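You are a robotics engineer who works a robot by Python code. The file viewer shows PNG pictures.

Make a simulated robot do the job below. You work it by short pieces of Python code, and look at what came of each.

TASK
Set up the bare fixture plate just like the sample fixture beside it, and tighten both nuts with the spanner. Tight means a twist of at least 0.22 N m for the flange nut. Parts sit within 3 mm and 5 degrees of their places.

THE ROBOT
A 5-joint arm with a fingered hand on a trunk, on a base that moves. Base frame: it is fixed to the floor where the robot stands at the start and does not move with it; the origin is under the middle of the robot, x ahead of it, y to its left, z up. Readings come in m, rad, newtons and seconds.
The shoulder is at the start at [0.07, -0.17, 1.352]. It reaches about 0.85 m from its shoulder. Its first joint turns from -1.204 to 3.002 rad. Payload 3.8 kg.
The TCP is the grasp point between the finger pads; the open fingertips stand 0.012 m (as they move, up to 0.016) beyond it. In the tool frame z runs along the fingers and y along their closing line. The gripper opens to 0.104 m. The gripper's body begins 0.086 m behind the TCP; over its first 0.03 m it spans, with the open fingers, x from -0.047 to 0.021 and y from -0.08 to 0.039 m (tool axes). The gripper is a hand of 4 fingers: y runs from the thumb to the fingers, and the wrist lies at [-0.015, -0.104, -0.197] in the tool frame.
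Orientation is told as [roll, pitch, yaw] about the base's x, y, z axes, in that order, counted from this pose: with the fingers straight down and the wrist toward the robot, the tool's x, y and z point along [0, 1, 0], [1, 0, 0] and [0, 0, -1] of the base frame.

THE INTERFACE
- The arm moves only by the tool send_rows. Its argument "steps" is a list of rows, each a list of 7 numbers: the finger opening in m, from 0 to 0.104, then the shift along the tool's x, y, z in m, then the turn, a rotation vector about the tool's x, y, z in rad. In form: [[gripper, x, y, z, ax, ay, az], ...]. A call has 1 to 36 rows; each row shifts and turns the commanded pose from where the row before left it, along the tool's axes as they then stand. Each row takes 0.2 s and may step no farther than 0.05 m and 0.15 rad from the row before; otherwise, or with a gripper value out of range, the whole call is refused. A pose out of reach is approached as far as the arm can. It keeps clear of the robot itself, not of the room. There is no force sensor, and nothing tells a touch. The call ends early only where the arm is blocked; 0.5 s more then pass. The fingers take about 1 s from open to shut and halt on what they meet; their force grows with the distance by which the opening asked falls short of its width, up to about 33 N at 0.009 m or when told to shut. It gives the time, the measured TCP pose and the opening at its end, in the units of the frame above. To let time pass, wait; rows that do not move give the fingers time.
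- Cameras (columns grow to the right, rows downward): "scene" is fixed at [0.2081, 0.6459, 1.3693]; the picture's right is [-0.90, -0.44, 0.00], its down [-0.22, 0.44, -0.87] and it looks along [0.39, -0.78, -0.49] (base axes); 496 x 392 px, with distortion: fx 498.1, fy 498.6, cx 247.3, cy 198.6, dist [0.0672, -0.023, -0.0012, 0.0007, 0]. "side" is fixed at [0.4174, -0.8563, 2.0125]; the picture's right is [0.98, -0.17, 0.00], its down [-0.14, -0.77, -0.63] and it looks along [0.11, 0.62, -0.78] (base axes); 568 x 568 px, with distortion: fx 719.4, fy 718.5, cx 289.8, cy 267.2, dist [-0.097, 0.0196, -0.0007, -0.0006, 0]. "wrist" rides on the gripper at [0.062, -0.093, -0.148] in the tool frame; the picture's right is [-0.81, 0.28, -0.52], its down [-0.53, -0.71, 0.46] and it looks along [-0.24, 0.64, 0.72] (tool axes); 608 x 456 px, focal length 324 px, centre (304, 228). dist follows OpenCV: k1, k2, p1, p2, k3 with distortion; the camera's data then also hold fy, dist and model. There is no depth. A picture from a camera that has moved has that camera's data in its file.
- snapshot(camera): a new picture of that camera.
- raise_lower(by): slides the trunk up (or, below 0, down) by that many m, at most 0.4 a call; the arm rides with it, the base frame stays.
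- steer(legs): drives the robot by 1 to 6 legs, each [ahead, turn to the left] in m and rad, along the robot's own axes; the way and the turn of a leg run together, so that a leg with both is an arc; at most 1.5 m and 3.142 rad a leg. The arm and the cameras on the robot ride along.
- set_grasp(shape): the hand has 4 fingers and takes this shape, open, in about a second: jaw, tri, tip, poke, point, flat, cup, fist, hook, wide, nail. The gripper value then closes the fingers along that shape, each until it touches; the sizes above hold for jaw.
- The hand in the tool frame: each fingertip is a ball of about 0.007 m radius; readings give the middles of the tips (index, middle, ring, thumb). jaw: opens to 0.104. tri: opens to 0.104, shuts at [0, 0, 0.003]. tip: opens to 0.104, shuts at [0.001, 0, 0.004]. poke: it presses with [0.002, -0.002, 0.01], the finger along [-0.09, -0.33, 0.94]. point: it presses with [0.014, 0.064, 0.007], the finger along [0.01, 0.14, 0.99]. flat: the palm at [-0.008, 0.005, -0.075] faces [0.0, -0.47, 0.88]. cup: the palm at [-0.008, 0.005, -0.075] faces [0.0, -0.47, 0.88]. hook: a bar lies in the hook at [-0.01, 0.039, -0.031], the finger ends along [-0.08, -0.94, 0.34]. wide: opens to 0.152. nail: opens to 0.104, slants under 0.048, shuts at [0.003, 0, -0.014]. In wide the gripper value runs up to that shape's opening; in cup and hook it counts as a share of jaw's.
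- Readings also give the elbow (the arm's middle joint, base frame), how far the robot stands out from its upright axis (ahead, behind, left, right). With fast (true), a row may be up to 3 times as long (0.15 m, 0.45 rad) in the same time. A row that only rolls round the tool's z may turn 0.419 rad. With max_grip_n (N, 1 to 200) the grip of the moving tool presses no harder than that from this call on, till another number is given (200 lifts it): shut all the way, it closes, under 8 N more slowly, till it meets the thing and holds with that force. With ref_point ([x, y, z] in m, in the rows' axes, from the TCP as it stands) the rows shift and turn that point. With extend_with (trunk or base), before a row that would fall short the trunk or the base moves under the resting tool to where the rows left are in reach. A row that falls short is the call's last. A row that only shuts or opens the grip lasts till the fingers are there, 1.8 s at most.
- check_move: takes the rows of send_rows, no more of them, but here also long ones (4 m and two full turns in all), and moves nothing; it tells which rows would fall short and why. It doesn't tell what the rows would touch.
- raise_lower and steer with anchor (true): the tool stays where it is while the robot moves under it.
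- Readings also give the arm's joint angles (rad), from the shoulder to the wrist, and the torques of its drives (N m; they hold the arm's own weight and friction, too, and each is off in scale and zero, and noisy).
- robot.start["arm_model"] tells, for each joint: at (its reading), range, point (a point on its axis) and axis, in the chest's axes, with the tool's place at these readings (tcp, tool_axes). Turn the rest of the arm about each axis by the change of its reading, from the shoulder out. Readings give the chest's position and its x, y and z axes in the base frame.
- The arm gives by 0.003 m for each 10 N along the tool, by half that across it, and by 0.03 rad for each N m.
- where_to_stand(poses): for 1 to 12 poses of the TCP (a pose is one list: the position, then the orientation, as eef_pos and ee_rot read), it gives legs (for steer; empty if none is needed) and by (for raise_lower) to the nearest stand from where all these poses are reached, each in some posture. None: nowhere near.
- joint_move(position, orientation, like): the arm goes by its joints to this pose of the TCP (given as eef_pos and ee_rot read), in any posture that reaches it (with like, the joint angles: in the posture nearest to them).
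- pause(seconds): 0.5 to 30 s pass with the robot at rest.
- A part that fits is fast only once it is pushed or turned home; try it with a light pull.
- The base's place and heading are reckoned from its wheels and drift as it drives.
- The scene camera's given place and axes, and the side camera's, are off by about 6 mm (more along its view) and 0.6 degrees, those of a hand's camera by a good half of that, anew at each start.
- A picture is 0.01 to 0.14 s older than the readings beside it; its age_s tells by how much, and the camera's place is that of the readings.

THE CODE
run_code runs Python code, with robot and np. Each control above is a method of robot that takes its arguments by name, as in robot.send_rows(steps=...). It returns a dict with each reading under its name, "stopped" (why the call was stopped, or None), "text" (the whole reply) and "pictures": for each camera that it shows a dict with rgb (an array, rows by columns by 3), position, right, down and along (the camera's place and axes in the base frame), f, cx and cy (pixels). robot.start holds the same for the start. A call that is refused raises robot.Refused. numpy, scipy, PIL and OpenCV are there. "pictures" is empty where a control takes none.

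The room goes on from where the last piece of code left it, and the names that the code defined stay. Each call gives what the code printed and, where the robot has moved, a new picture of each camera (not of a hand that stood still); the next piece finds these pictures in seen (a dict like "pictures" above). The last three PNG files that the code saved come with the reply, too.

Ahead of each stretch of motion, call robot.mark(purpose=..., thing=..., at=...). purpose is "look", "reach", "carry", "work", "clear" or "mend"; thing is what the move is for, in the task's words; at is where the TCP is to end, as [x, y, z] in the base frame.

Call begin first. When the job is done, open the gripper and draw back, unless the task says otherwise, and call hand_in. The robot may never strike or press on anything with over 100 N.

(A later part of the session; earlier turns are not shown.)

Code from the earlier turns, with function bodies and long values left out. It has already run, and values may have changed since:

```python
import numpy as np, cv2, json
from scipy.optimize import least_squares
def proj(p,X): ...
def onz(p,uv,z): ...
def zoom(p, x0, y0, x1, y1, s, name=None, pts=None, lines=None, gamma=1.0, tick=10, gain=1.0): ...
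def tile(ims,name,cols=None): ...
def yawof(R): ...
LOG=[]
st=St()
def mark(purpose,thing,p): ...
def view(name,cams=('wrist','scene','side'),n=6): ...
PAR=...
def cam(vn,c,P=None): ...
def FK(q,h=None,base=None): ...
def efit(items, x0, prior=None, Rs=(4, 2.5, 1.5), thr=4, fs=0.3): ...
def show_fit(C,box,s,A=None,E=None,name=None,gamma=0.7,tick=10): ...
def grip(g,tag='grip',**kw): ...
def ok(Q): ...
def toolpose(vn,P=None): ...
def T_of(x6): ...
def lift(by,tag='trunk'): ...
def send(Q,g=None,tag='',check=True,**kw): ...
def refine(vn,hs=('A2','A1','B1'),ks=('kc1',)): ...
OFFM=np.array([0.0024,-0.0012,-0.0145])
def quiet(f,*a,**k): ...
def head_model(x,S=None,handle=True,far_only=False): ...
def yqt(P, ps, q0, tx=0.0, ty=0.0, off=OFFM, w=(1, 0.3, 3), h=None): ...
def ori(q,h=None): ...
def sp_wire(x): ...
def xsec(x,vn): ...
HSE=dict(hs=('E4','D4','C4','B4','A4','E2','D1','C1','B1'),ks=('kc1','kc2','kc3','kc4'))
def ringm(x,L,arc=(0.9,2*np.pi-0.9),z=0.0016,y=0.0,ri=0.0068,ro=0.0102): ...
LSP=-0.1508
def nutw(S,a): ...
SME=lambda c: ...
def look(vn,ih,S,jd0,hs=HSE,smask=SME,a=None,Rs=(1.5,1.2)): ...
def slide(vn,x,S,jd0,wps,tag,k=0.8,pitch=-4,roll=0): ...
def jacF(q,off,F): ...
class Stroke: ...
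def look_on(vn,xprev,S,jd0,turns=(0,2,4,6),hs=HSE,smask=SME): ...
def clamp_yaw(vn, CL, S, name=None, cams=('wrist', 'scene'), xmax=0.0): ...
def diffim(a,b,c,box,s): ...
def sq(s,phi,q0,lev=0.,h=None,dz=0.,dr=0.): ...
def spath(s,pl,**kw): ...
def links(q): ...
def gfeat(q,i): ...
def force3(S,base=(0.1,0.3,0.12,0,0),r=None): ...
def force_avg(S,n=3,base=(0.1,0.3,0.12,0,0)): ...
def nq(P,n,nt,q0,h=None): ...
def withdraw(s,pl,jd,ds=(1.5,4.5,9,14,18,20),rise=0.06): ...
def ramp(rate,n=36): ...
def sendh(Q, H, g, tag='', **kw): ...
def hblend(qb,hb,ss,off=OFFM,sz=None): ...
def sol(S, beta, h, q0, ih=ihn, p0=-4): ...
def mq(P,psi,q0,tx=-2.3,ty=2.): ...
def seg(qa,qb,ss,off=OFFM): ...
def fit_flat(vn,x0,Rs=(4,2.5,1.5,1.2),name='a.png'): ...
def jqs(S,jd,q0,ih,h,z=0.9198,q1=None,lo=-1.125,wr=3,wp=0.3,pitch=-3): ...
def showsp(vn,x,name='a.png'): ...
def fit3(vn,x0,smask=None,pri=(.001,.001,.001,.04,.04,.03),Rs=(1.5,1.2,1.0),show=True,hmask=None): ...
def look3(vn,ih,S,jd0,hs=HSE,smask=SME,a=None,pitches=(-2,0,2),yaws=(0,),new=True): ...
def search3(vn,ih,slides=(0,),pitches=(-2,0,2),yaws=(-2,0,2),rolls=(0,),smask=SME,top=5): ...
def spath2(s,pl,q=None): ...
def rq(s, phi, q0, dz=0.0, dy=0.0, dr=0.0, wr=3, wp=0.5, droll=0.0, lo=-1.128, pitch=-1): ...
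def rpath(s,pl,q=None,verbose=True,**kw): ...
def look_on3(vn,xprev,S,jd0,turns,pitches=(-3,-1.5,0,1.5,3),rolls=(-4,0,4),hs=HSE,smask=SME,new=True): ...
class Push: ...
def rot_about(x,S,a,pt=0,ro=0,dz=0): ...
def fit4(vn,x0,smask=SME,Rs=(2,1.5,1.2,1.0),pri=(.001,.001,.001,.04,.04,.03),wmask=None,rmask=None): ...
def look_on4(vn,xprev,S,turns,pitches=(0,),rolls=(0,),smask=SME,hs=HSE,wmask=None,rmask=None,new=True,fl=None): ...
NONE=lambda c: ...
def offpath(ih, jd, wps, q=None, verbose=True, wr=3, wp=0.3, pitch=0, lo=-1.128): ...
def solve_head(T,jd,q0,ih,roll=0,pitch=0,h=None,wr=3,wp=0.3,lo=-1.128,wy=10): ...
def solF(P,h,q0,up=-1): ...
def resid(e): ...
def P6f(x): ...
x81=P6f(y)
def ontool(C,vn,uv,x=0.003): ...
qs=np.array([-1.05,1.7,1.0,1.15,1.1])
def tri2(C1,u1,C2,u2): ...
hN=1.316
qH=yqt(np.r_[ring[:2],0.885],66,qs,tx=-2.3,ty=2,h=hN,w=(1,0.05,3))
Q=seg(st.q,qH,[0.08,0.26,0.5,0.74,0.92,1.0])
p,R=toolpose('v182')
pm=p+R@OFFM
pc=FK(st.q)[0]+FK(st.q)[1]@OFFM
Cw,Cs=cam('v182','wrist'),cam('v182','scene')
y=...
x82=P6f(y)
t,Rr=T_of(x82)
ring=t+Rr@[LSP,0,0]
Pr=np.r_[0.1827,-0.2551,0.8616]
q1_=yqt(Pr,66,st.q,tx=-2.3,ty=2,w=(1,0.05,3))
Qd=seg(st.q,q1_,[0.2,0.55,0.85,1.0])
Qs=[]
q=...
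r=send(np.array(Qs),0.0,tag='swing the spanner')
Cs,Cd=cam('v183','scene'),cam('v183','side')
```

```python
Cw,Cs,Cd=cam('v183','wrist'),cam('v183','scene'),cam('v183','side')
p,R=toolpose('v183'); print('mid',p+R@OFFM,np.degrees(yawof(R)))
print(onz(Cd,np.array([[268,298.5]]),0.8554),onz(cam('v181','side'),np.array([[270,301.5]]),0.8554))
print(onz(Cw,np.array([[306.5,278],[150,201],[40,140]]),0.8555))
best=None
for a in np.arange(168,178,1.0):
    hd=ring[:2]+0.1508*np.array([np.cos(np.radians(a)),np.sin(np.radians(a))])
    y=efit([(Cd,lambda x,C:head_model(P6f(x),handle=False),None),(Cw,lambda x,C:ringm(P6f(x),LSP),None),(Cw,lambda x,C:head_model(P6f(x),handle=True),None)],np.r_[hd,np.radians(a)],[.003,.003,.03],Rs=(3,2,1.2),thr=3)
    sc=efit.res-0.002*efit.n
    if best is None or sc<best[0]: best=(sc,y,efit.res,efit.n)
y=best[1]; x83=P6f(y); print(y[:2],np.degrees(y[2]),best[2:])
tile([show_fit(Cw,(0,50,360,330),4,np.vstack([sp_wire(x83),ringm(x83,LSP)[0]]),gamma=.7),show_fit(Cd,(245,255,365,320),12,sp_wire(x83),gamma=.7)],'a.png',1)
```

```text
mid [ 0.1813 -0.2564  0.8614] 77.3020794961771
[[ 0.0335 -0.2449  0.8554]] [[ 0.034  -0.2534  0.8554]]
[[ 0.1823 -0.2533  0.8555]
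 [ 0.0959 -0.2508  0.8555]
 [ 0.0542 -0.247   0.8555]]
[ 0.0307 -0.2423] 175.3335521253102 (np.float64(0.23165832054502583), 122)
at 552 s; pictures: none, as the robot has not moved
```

```python
tile([show_fit(Cw,(0,50,360,330),4,np.vstack([sp_wire(x83),ringm(x83,LSP)[0]]),gamma=.7),zoom(Cw,270,240,350,320,6,gamma=.6)],'a.png',2)
show_fit(Cd,(245,255,365,320),12,sp_wire(x83),gamma=.7,name='b.png')
for ps in (77,87,97):
    for v in (-0.2551,-0.268):
        q=yqt(np.r_[0.1827,v,0.8616],ps,st.q,tx=-2.3,ty=2,w=(1,0.05,3)); print(ps,v,q.round(2),ori(q))
```

```text
77 -0.2551 [-0.92  1.38  1.17  0.57  0.94] ('yaw 77.0 tilt', array([-2.3, -8.2]), 'thumb-index dz -0.8')
77 -0.268 [-0.93  1.37  1.13  0.62  0.93] ('yaw 77.0 tilt', array([-2.3, -8. ]), 'thumb-index dz -0.8')
87 -0.2551 [-0.91  1.37  1.17  0.62  0.73] ('yaw 87.0 tilt', array([ -2.3, -14.5]), 'thumb-index dz -0.8')
87 -0.268 [-0.92  1.36  1.13  0.66  0.72] ('yaw 87.0 tilt', array([ -2.3, -14.4]), 'thumb-index dz -0.8')
97 -0.2551 [-0.89  1.34  1.15  0.68  0.5 ] ('yaw 96.9 tilt', array([ -2.2, -21.8]), 'thumb-index dz -0.8')
97 -0.268 [-0.9   1.33  1.11  0.72  0.49] ('yaw 96.9 tilt', array([ -2.2, -21.8]), 'thumb-index dz -0.8')
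at 552 s; pictures: b.png
```

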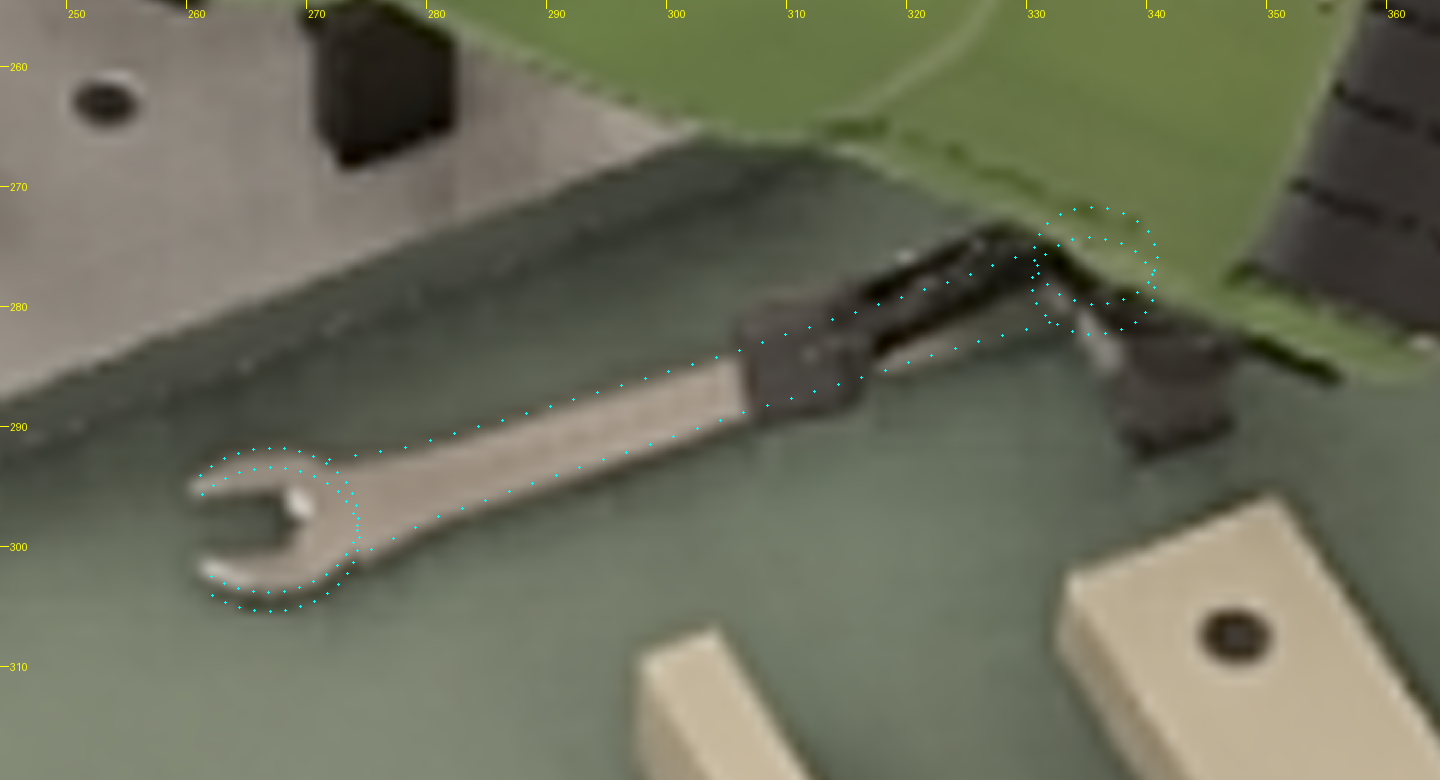

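```python
Qs=[]; q=st.q
for s in (0.1,0.32,0.6,0.85,1.0): q=yqt(Pr+[0,-0.005*s,0.0005*s],77.2+12.3*s,q,tx=-2.3,ty=2,w=(1,0.05,3)); Qs.append(q)
print(ori(q))
r=send(np.array(Qs),0.0,tag='swing the spanner'); print(r['fingertips'])
view('v184'); quiet(refine,'v184',**HSE); print(PAR['Dv184'])
Cw,Cs,Cd=cam('v184','wrist'),cam('v184','scene'),cam('v184','side')
def fit_bench(vn,ringp,hs,side=True):
    Cw,Cs,Cd=cam(vn,'wrist'),cam(vn,'scene'),cam(vn,'side'); best=None
    for a in hs:
        hd=np.array(ringp[:2])+0.1508*np.array([np.cos(np.radians(a)),np.sin(np.radians(a))])
        y=efit([(Cd,lambda x,C:head_model(P6f(x),handle=False),None)]*side+[(Cw,lambda x,C:ringm(P6f(x),LSP),None),(Cw,lambda x,C:head_model(P6f(x),handle=True),None)],np.r_[hd,np.radians(a)],[.003,.003,.03],Rs=(3,2,1.2),thr=3)
        sc=efit.res-0.002*efit.n
        if best is None or sc<best[0]: best=(sc,y,efit.res,efit.n)
    y=best[1]; x=P6f(y); t,R=T_of(x); print('head',y[:2].round(4),'heading %.1f'%np.degrees(y[2]),best[2:],'balance',(t+R@[-0.063,0,0])[:2].round(4)); return x
x84=fit_bench('v184',[0.182,-0.261],np.arange(176,192,1.0))
show_fit(Cd,(245,255,365,330),12,sp_wire(x84),gamma=.7,name='b.png')
```

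```text
('yaw 89.5 tilt', array([ -2.3, -16. ]), 'thumb-index dz -0.8')
[swing the spanner] t=553.9 stop=None eef=[0.6768, 0.0369, 0.85] open=0.0137 dq=[-0.0017  0.0005 -0.0048  0.0045 -0.0012] chest=[0.0158, 0.0042, 1.3179] odo=[0.0198, 0.0046, 1.198]
   reached-planned mm [ 0.3 -1.8  0.1]
[[0.0027, 0.0135, -0.0126], [-0.0093, -0.0025, -0.0551], [-0.0246, -0.0061, -0.0623], [0.0027, -0.0165, -0.0154]]
[-0.001   0.0002  0.0002  0.0009 -0.0002  0.0013]
head [ 0.0317 -0.2538] heading 177.1 (np.float64(0.4433352707352719), 179) balance [ 0.0946 -0.257 ]
at 554 s; pictures: scene, wrist, side, b.png
```

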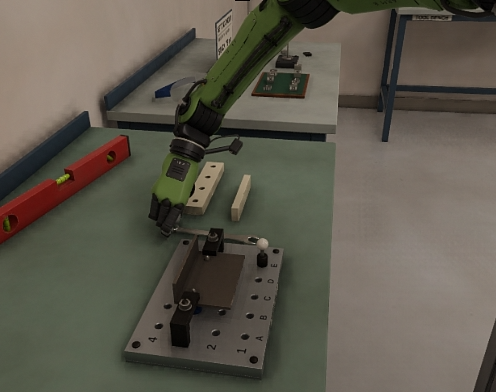

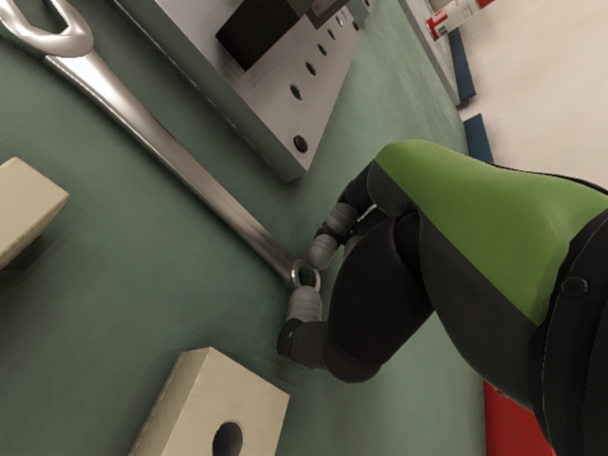

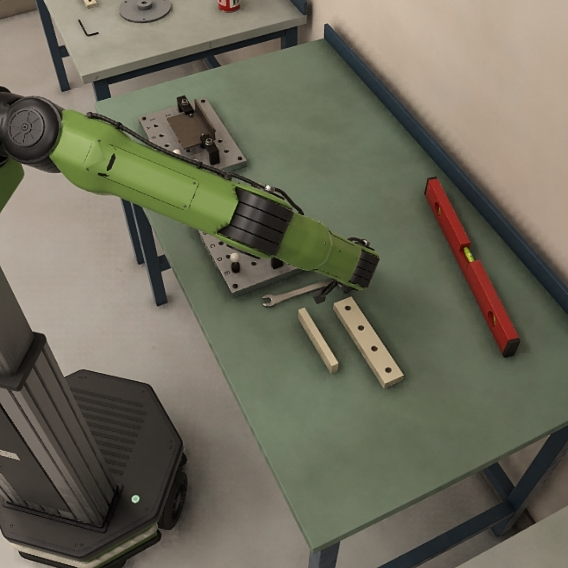

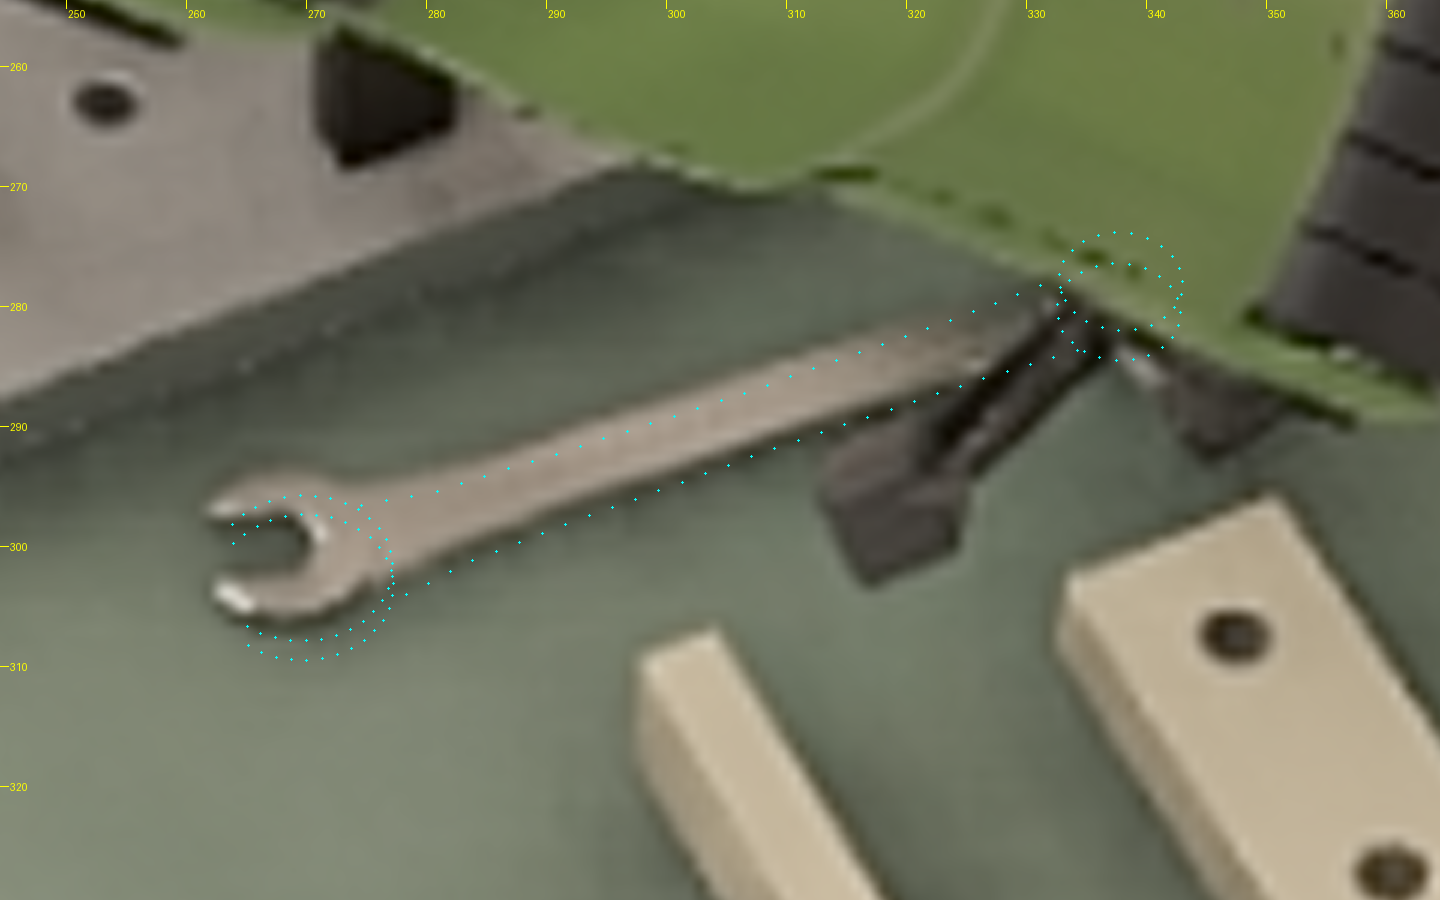

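```python
P0=Pr+[0,-0.005,0.0005]; Qs=[]; q=st.q
for du,dv,ps in ((0.003,0,89.3),(0.009,-0.001,88.6),(0.0145,-0.005,88),(0.017,-0.012,87.7),(0.0175,-0.019,87.7),(0.0175,-0.023,87.7)):
    q=yqt(P0+[du,dv,0.0003],ps,q,tx=-2.3,ty=2,w=(1,0.05,3)); Qs.append(q); p,R=FK(q); print(ori(q),'thumb knuckle',(p+R@[0.012,-0.048,-0.02]).round(3),'ring finger',(p+R@[-0.036,0.005,-0.027]).round(3))
r=send(np.array(Qs),0.0,tag='draw the spanner clear'); print(r['fingertips'])
view('v185'); quiet(refine,'v185',**HSE); print(PAR['Dv185'])
Cw,Cs,Cd=cam('v185','wrist'),cam('v185','scene'),cam('v185','side')
p,R=toolpose('v185'); pm=p+R@OFFM; print(pm)
def fit_side(vn,ringp,hs):
    Cs,Cd=cam(vn,'scene'),cam(vn,'side'); best=None
    for a in hs:
        hd=np.array(ringp[:2])+0.1508*np.array([np.cos(np.radians(a)),np.sin(np.radians(a))])
        y=efit([(Cd,lambda x,C:head_model(P6f(x),handle=True),None)],np.r_[hd,np.radians(a)],[.003,.003,.03],Rs=(2,1.2),thr=3)
        sc=efit.res-0.002*efit.n
        if best is None or sc<best[0]: best=(sc,y,efit.res,efit.n)
    y=best[1]; x=P6f(y); t,R=T_of(x); print('head',y[:2].round(4),'heading %.1f'%np.degrees(y[2]),best[2:],'balance',(t+R@[-0.063,0,0])[:2].round(4)); return x
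x85=fit_side('v185',pm,np.arange(164,182,0.7)); show_fit(Cd,(245,255,365,330),12,sp_wire(x85),gamma=.7,name='b.png')
```

```text
('yaw 89.3 tilt', array([ -2.3, -16.6]), 'thumb-index dz -0.8') thumb knuckle [ 0.174 -0.307  0.863] ring finger [ 0.219 -0.255  0.886]
('yaw 88.6 tilt', array([ -2.3, -17.9]), 'thumb-index dz -0.8') thumb knuckle [ 0.18  -0.308  0.863] ring finger [ 0.225 -0.257  0.886]
('yaw 88.0 tilt', array([ -2.3, -19.1]), 'thumb-index dz -0.8') thumb knuckle [ 0.185 -0.312  0.863] ring finger [ 0.23  -0.261  0.887]
('yaw 87.7 tilt', array([ -2.3, -19.7]), 'thumb-index dz -0.8') thumb knuckle [ 0.187 -0.318  0.862] ring finger [ 0.232 -0.268  0.887]
('yaw 87.7 tilt', array([ -2.3, -19.8]), 'thumb-index dz -0.8') thumb knuckle [ 0.187 -0.325  0.862] ring finger [ 0.232 -0.275  0.887]
('yaw 87.7 tilt', array([ -2.3, -19.9]), 'thumb-index dz -0.8') thumb knuckle [ 0.187 -0.329  0.862] ring finger [ 0.232 -0.279  0.887]
[draw the spanner clear] t=555.6 stop=None eef=[0.7023, 0.0212, 0.8487] open=0.0137 dq=[-0.0015  0.0023 -0.0029  0.0014  0.0039] chest=[0.0161, 0.0043, 1.3179] odo=[0.0198, 0.0046, 1.198]
   reached-planned mm [ 0.7 -1.1  0.6]
[[0.0025, 0.0135, -0.0143], [-0.0078, -0.0029, -0.0569], [-0.0256, -0.0046, -0.0629], [0.0027, -0.0165, -0.0154]]
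[-0.0009 -0.0001 -0.0004 -0.001  -0.0008  0.0025]
[ 0.2    -0.2842  0.8626]
head [ 0.0499 -0.2617] heading 170.2 (np.float64(0.1747517695163505), 102) balance [ 0.112  -0.2724]
at 556 s; pictures: scene, wrist, side, b.png
```

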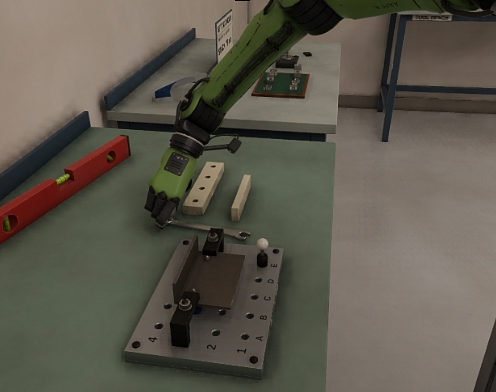

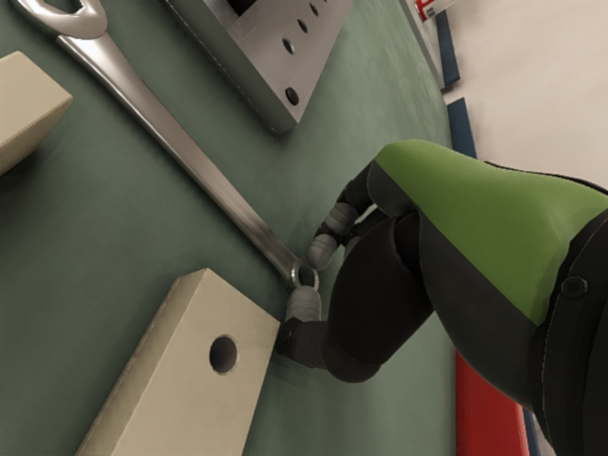

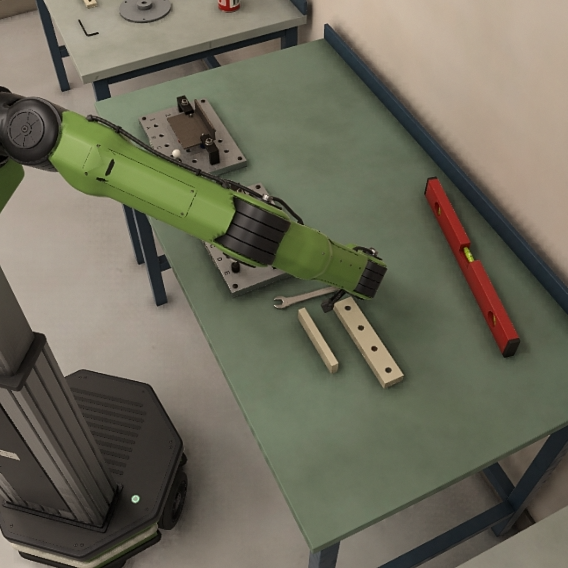

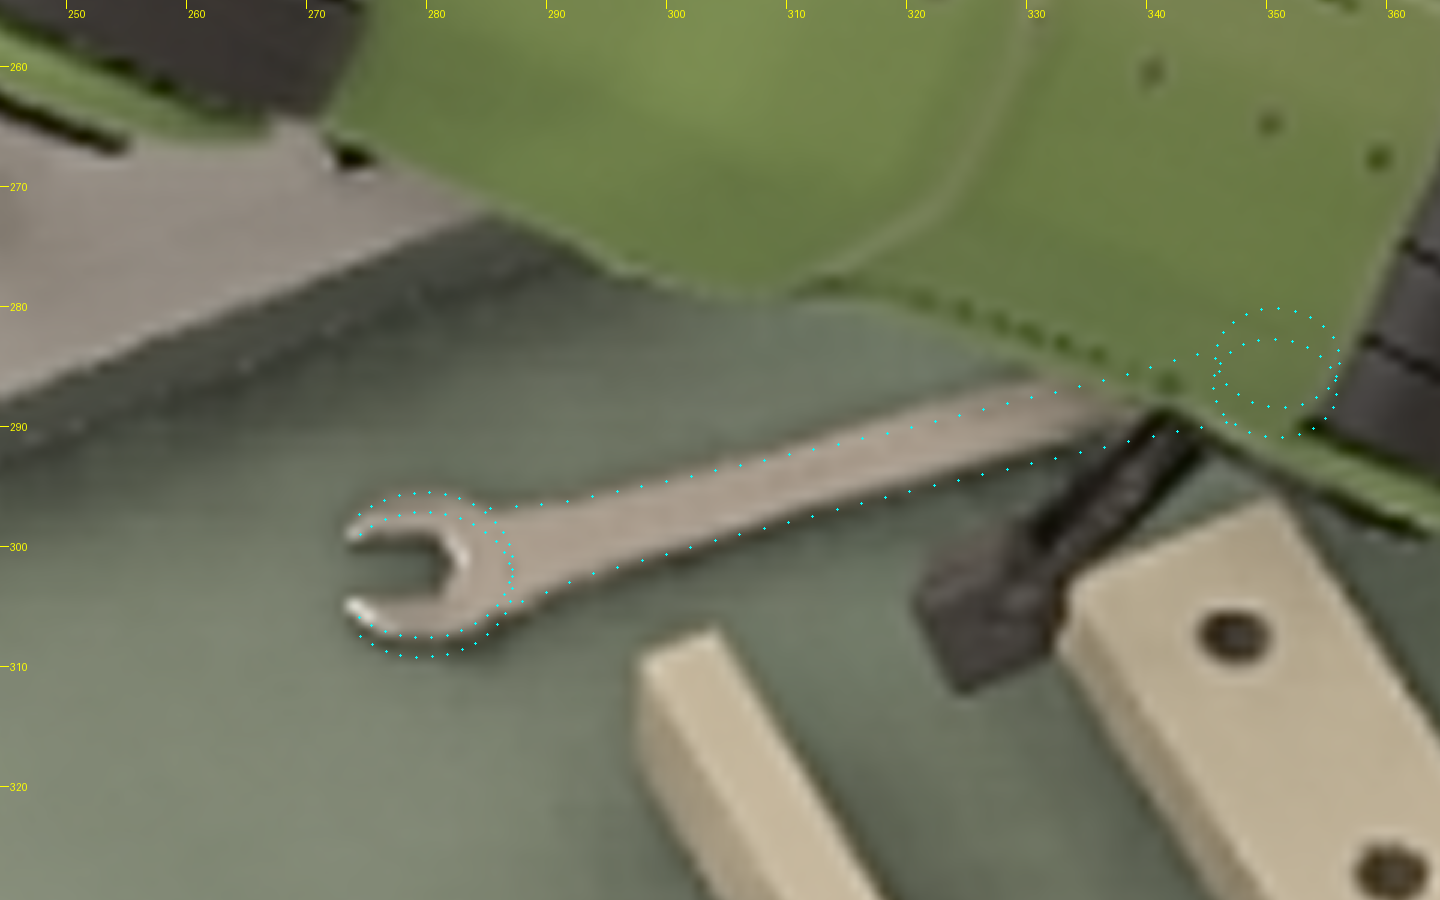

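```python
B=np.r_[0.1118,-0.2716]; psB=80.8
for h in (1.335,1.345,1.355):
    q=yqt(np.r_[B,0.8558],psB,st.q,tx=-2.3,ty=2,h=h,w=(1,0.05,3)); print(h,q.round(3),ori(q,h))
```

```text
1.335 [-1.028  1.335  1.221  0.673  0.904] ('yaw 80.8 tilt', array([-2.3, -0.3]), 'thumb-index dz -0.8')
1.345 [-1.007  1.296  1.242  0.61   0.837] ('yaw 80.8 tilt', array([-2.3, -3.8]), 'thumb-index dz -0.8')
1.355 [-0.981  1.253  1.259  0.55   0.764] ('yaw 80.8 tilt', array([-2.3, -7.4]), 'thumb-index dz -0.8')
at 556 s; pictures: none, as the robot has not moved
```

```python
mark('mend','pick the spanner up again at its balance point',np.r_[B,0.8415])
r=grip(0.026,'let go of the ring'); r=lift(1.329-st.h)
qU=yqt(np.r_[0.192,-0.280,0.884],84,st.q,tx=-2.3,ty=2,w=(1,0.05,3))
qM=yqt(np.r_[0.150,-0.274,0.884],82,qU,tx=-2.3,ty=2,w=(1,0.05,3))
qV=yqt(np.r_[B,0.873],psB,qM,tx=-2.3,ty=2,w=(1,0.05,3)); print(ori(qV))
Q=np.vstack([seg(st.q,qU,[0.4,1.0]),seg(qU,qM,[0.45,1.0]),seg(qM,qV,[0.5,0.85,1.0])])
r=send(Q,[0.026,0.026,0.026,0.026,0.0205,0.0205,0.0205],tag='over the balance point')
view('v186'); quiet(refine,'v186',**HSE); print(PAR['Dv186'])
Cw=cam('v186','wrist'); p,R=toolpose('v186'); pm=p+R@OFFM; pc=FK(st.q)[0]+FK(st.q)[1]@OFFM; print('measured mid',pm.round(4),'commanded',pc.round(4),st.r['fingertips'][0],st.r['fingertips'][3])
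y=efit([(Cw,lambda x,C:head_model(P6f(x),handle=False),None),(Cw,lambda x,C:ringm(P6f(x),LSP),None),(cam('v186','scene'),lambda x,C:ringm(P6f(x),LSP,arc=(2.0,4.6)),None)],x85[[0,1,5]]+[0,0,0.008],[.003,.003,.03],Rs=(5,3,2,1.2),thr=3); x86=P6f(y); print(y[:2],np.degrees(y[2])%360,efit.res); print(xsec(x86,'v186'))
show_fit(Cw,(120,170,480,400),5,np.vstack([sp_wire(x86),ringm(x86,LSP)[0]]),name='a.png',gamma=.7)
```

```text
[let go of the ring] t=556.9 stop=None eef=[0.7023, 0.0208, 0.8482] open=0.0255 dq=[-0.0035  0.0023 -0.0019  0.0014  0.0019] chest=[0.0165, 0.0041, 1.3179] odo=[0.0198, 0.0046, 1.198]
[[0.0022, 0.0202, -0.0121], [-0.0093, -0.0041, -0.0482], [-0.0251, -0.0073, -0.0563], [0.0026, -0.0206, -0.015]]
[trunk] t=557.8 stop=None eef=[0.7027, 0.02, 0.8596] open=0.0255 dq=[-0.0035  0.0013  0.0001  0.0004  0.0019] chest=[0.0172, 0.004, 1.3294] odo=[0.0198, 0.0046, 1.198]
[-0.781, 0.159]
sync: reported-projected [ 0.2 -0.3 -0.5  0.3  0.1  0.2] projected-read [ 1.   0.6 -0.1 -0.6 -3.2  0.4]
('yaw 80.8 tilt', array([-2.3,  7.1]), 'thumb-index dz -0.8')
[over the balance point] t=559.5 stop=None eef=[0.6095, 0.0053, 0.8572] open=0.021 dq=[ 0.0032  0.0013 -0.0018  0.0005  0.0025] chest=[0.017, 0.0041, 1.3294] odo=[0.0198, 0.0046, 1.198]
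   reached-planned mm [1.7 0.9 0.8]
[-0.0002  0.0003 -0.0011 -0.0027 -0.0002 -0.002 ]
measured mid [ 0.1133 -0.2703  0.8728] commanded [ 0.1118 -0.2716  0.873 ] [0.0026, 0.018, -0.0137] [0.002, -0.0181, -0.0148]
[ 0.0499 -0.2623] 171.05431009722847 0.49449174274425106
r 61.6 centre-mid y -3.9 z 19.1 | pitch -7.7 roll 2.3 yaw -0.5| idx edge-ball [-15.3  18.8] thumb edge-ball [ 7.6 19.4] sep 36.1
at 559 s; pictures: scene, wrist, side, a.png
```

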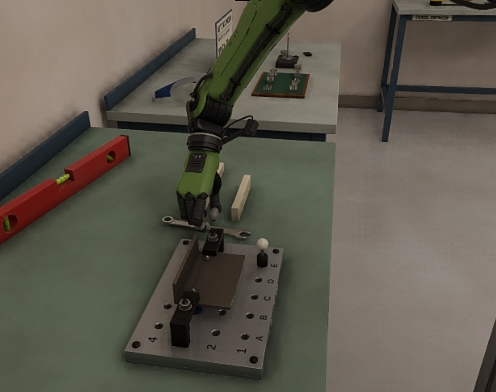

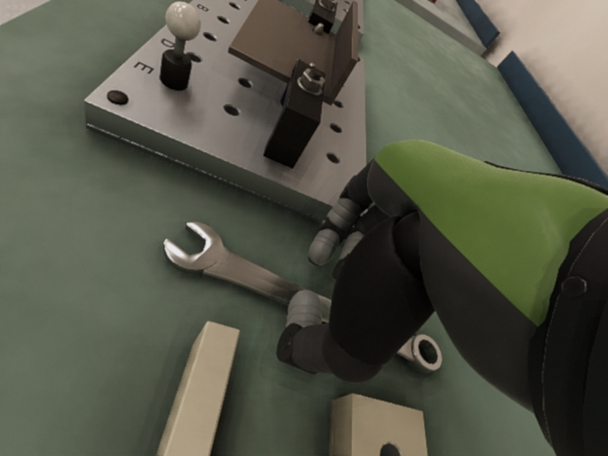

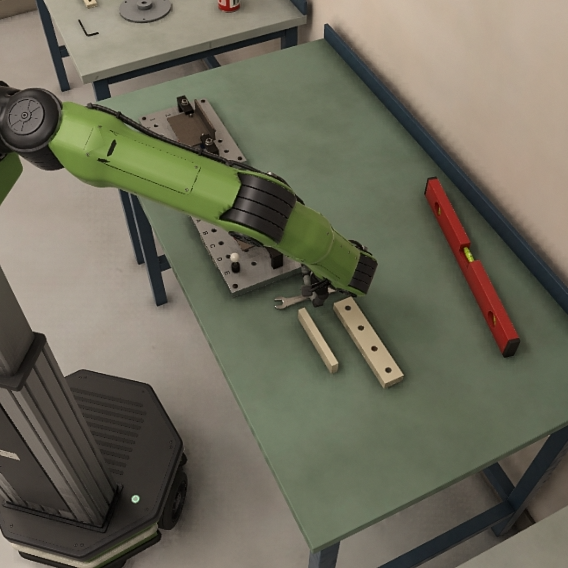

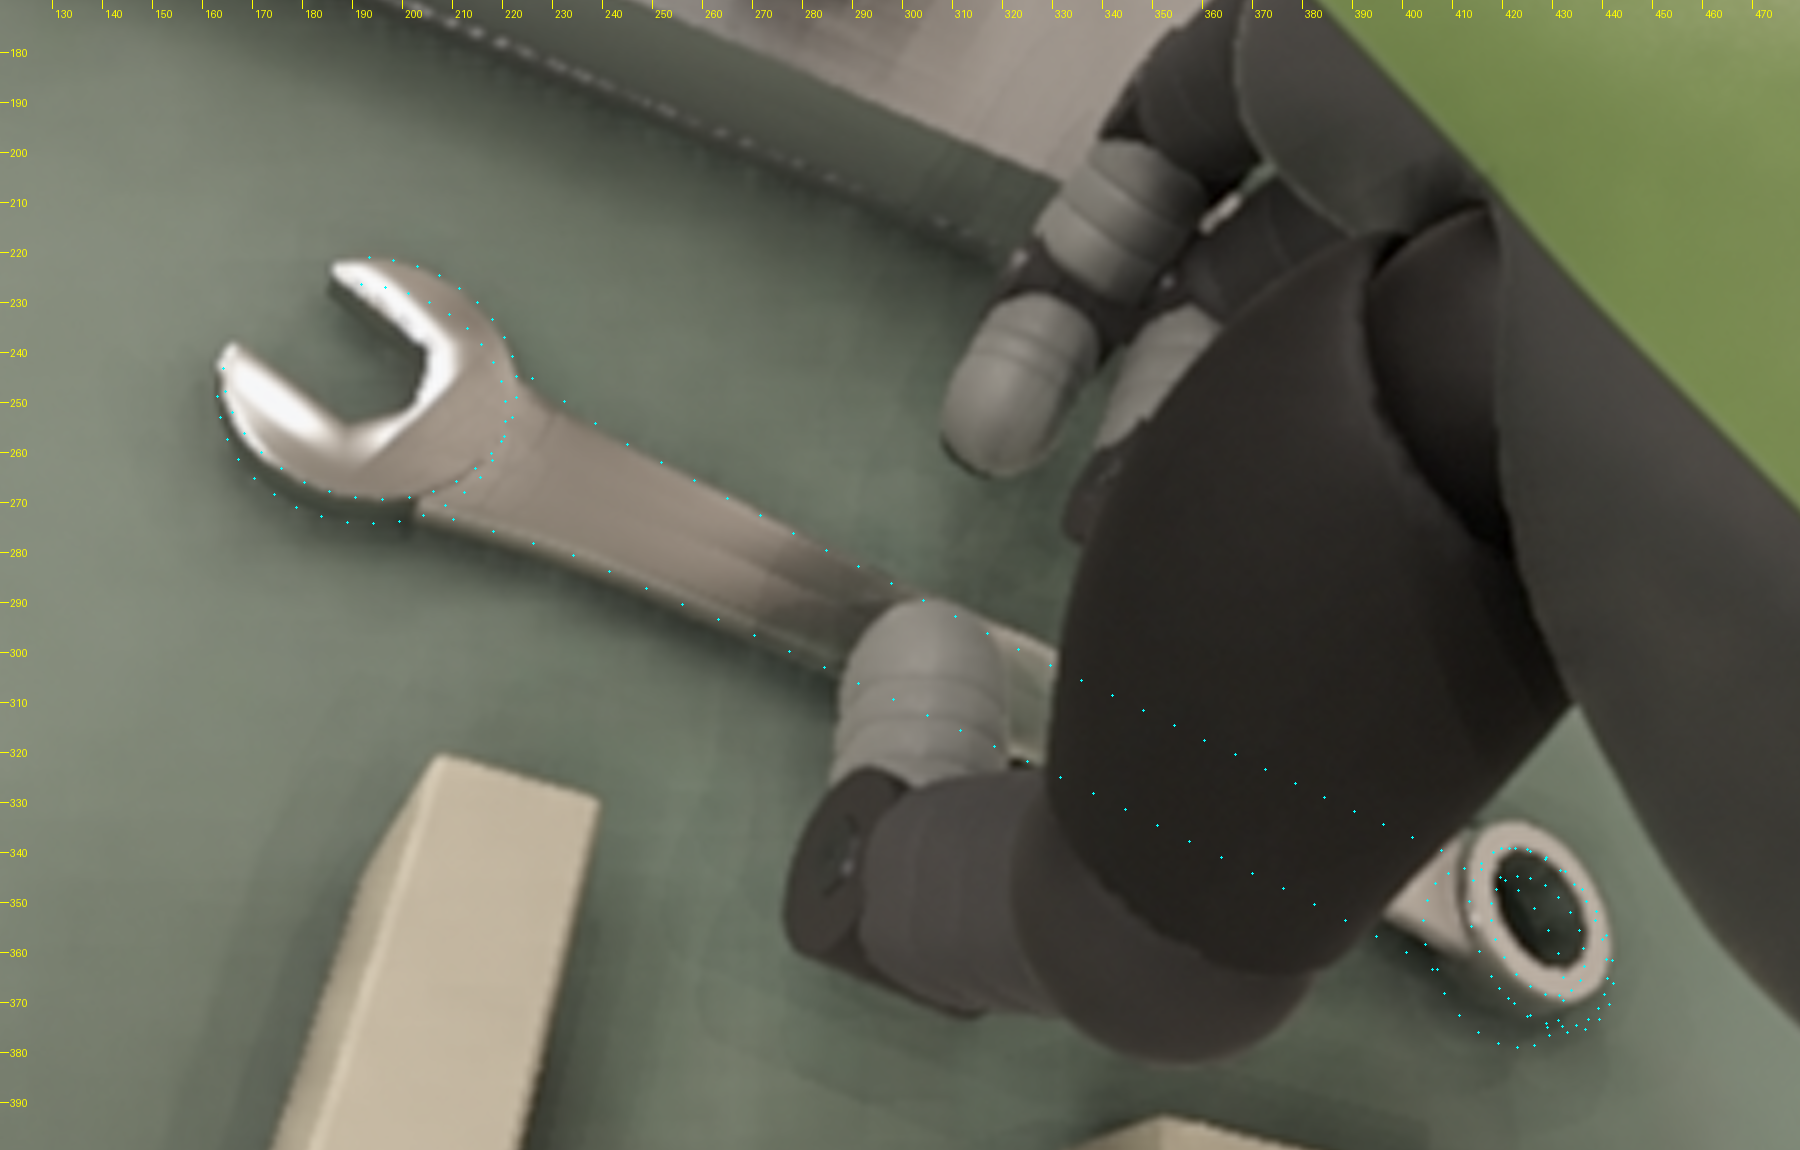

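```python
y=efit([(Cw,lambda x,C:head_model(P6f(x),handle=False),None),(Cw,lambda x,C:ringm(P6f(x),LSP),None),(cam('v186','scene'),lambda x,C:ringm(P6f(x),LSP,arc=(2.0,4.6)),None)],[0.0499,-0.2623,np.radians(172.3)],[.003,.003,.03],Rs=(2.5,1.5,1.2),thr=3); x86=P6f(y); print(y[:2],np.degrees(y[2])%360,efit.res); print(xsec(x86,'v186'))
show_fit(Cw,(120,170,480,400),5,np.vstack([sp_wire(x86),ringm(x86,LSP)[0]]),name='b.png',gamma=.7)
t,Rr=T_of(x86); Bm=(t+Rr@[-0.0625,0.0004,0])[:2]; psB=np.degrees(y[2])%360-90
OFT=np.array([0.003,-0.0003,-0.0145]); off=(FK(st.q)[0]+FK(st.q)[1]@OFT)-(p+R@OFT); print('target',Bm,'offset',off)
assert efit.res<0.35
qB=yqt(np.r_[Bm+0.5*off[:2],0.8560],psB,st.q,tx=-2.3,ty=2,off=OFT,w=(1,0.05,3)); print(ori(qB))
Q=seg(st.q,qB,[0.25,0.6,0.85,1.0]); r=send(Q,0.0205,tag='nails on the bench'); print(resid(LOG[-1]).round(2))
view('v187'); quiet(refine,'v187',**HSE); print(PAR['Dv187'])
p,R=toolpose('v187'); print('mid',(p+R@OFT).round(4)); Cw=cam('v187','wrist')
y=efit([(Cw,lambda x,C:head_model(P6f(x),handle=False),None),(Cw,lambda x,C:ringm(P6f(x),LSP),None)],x86[[0,1,5]],[.003,.003,.03],Rs=(2.5,1.5,1.2),thr=3); x87=P6f(y); print(y[:2],np.degrees(y[2])%360,efit.res); print(xsec(x87,'v187'))
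show_fit(Cw,(120,170,480,400),5,np.vstack([sp_wire(x87),ringm(x87,LSP)[0]]),name='a.png',gamma=.7)
```

```text
[ 0.0502 -0.2625] 172.3722720426123 0.2951454172722324
r 61.3 centre-mid y -2.6 z 19.1 | pitch -7.6 roll 2.4 yaw -1.8| idx edge-ball [-14.   18.9] thumb edge-ball [ 8.9 19.4] sep 36.1
target [ 0.112  -0.2712] offset [-0.0015 -0.0013  0.0002]
('yaw 82.3 tilt', array([-2.3,  0.7]), 'thumb-index dz -0.8')
[nails on the bench] t=560.7 stop=None eef=[0.6103, 0.0028, 0.843] open=0.0214 dq=[-0.0001  0.0046 -0.0036  0.003   0.0084] chest=[0.0139, 0.0048, 1.3292] odo=[0.0198, 0.0046, 1.198]
   reached-planned mm [ 1.6 -0.   1. ]
[-0.4  -0.22  0.74 -0.37 -0.02]
[-0.0008  0.0001 -0.0004 -0.0011 -0.0003  0.002 ]
mid [ 0.1121 -0.2717  0.8566]
[ 0.0498 -0.2625] 172.30529003567528 0.2087918931258464
r 63.8 centre-mid y -0.2 z 3.3 | pitch -1.6 roll 2.1 yaw -0.1| idx edge-ball [-11.    2.6] thumb edge-ball [10.7  4.1] sep 35.0
at 561 s; pictures: scene, wrist, side, b.png, a.png
```

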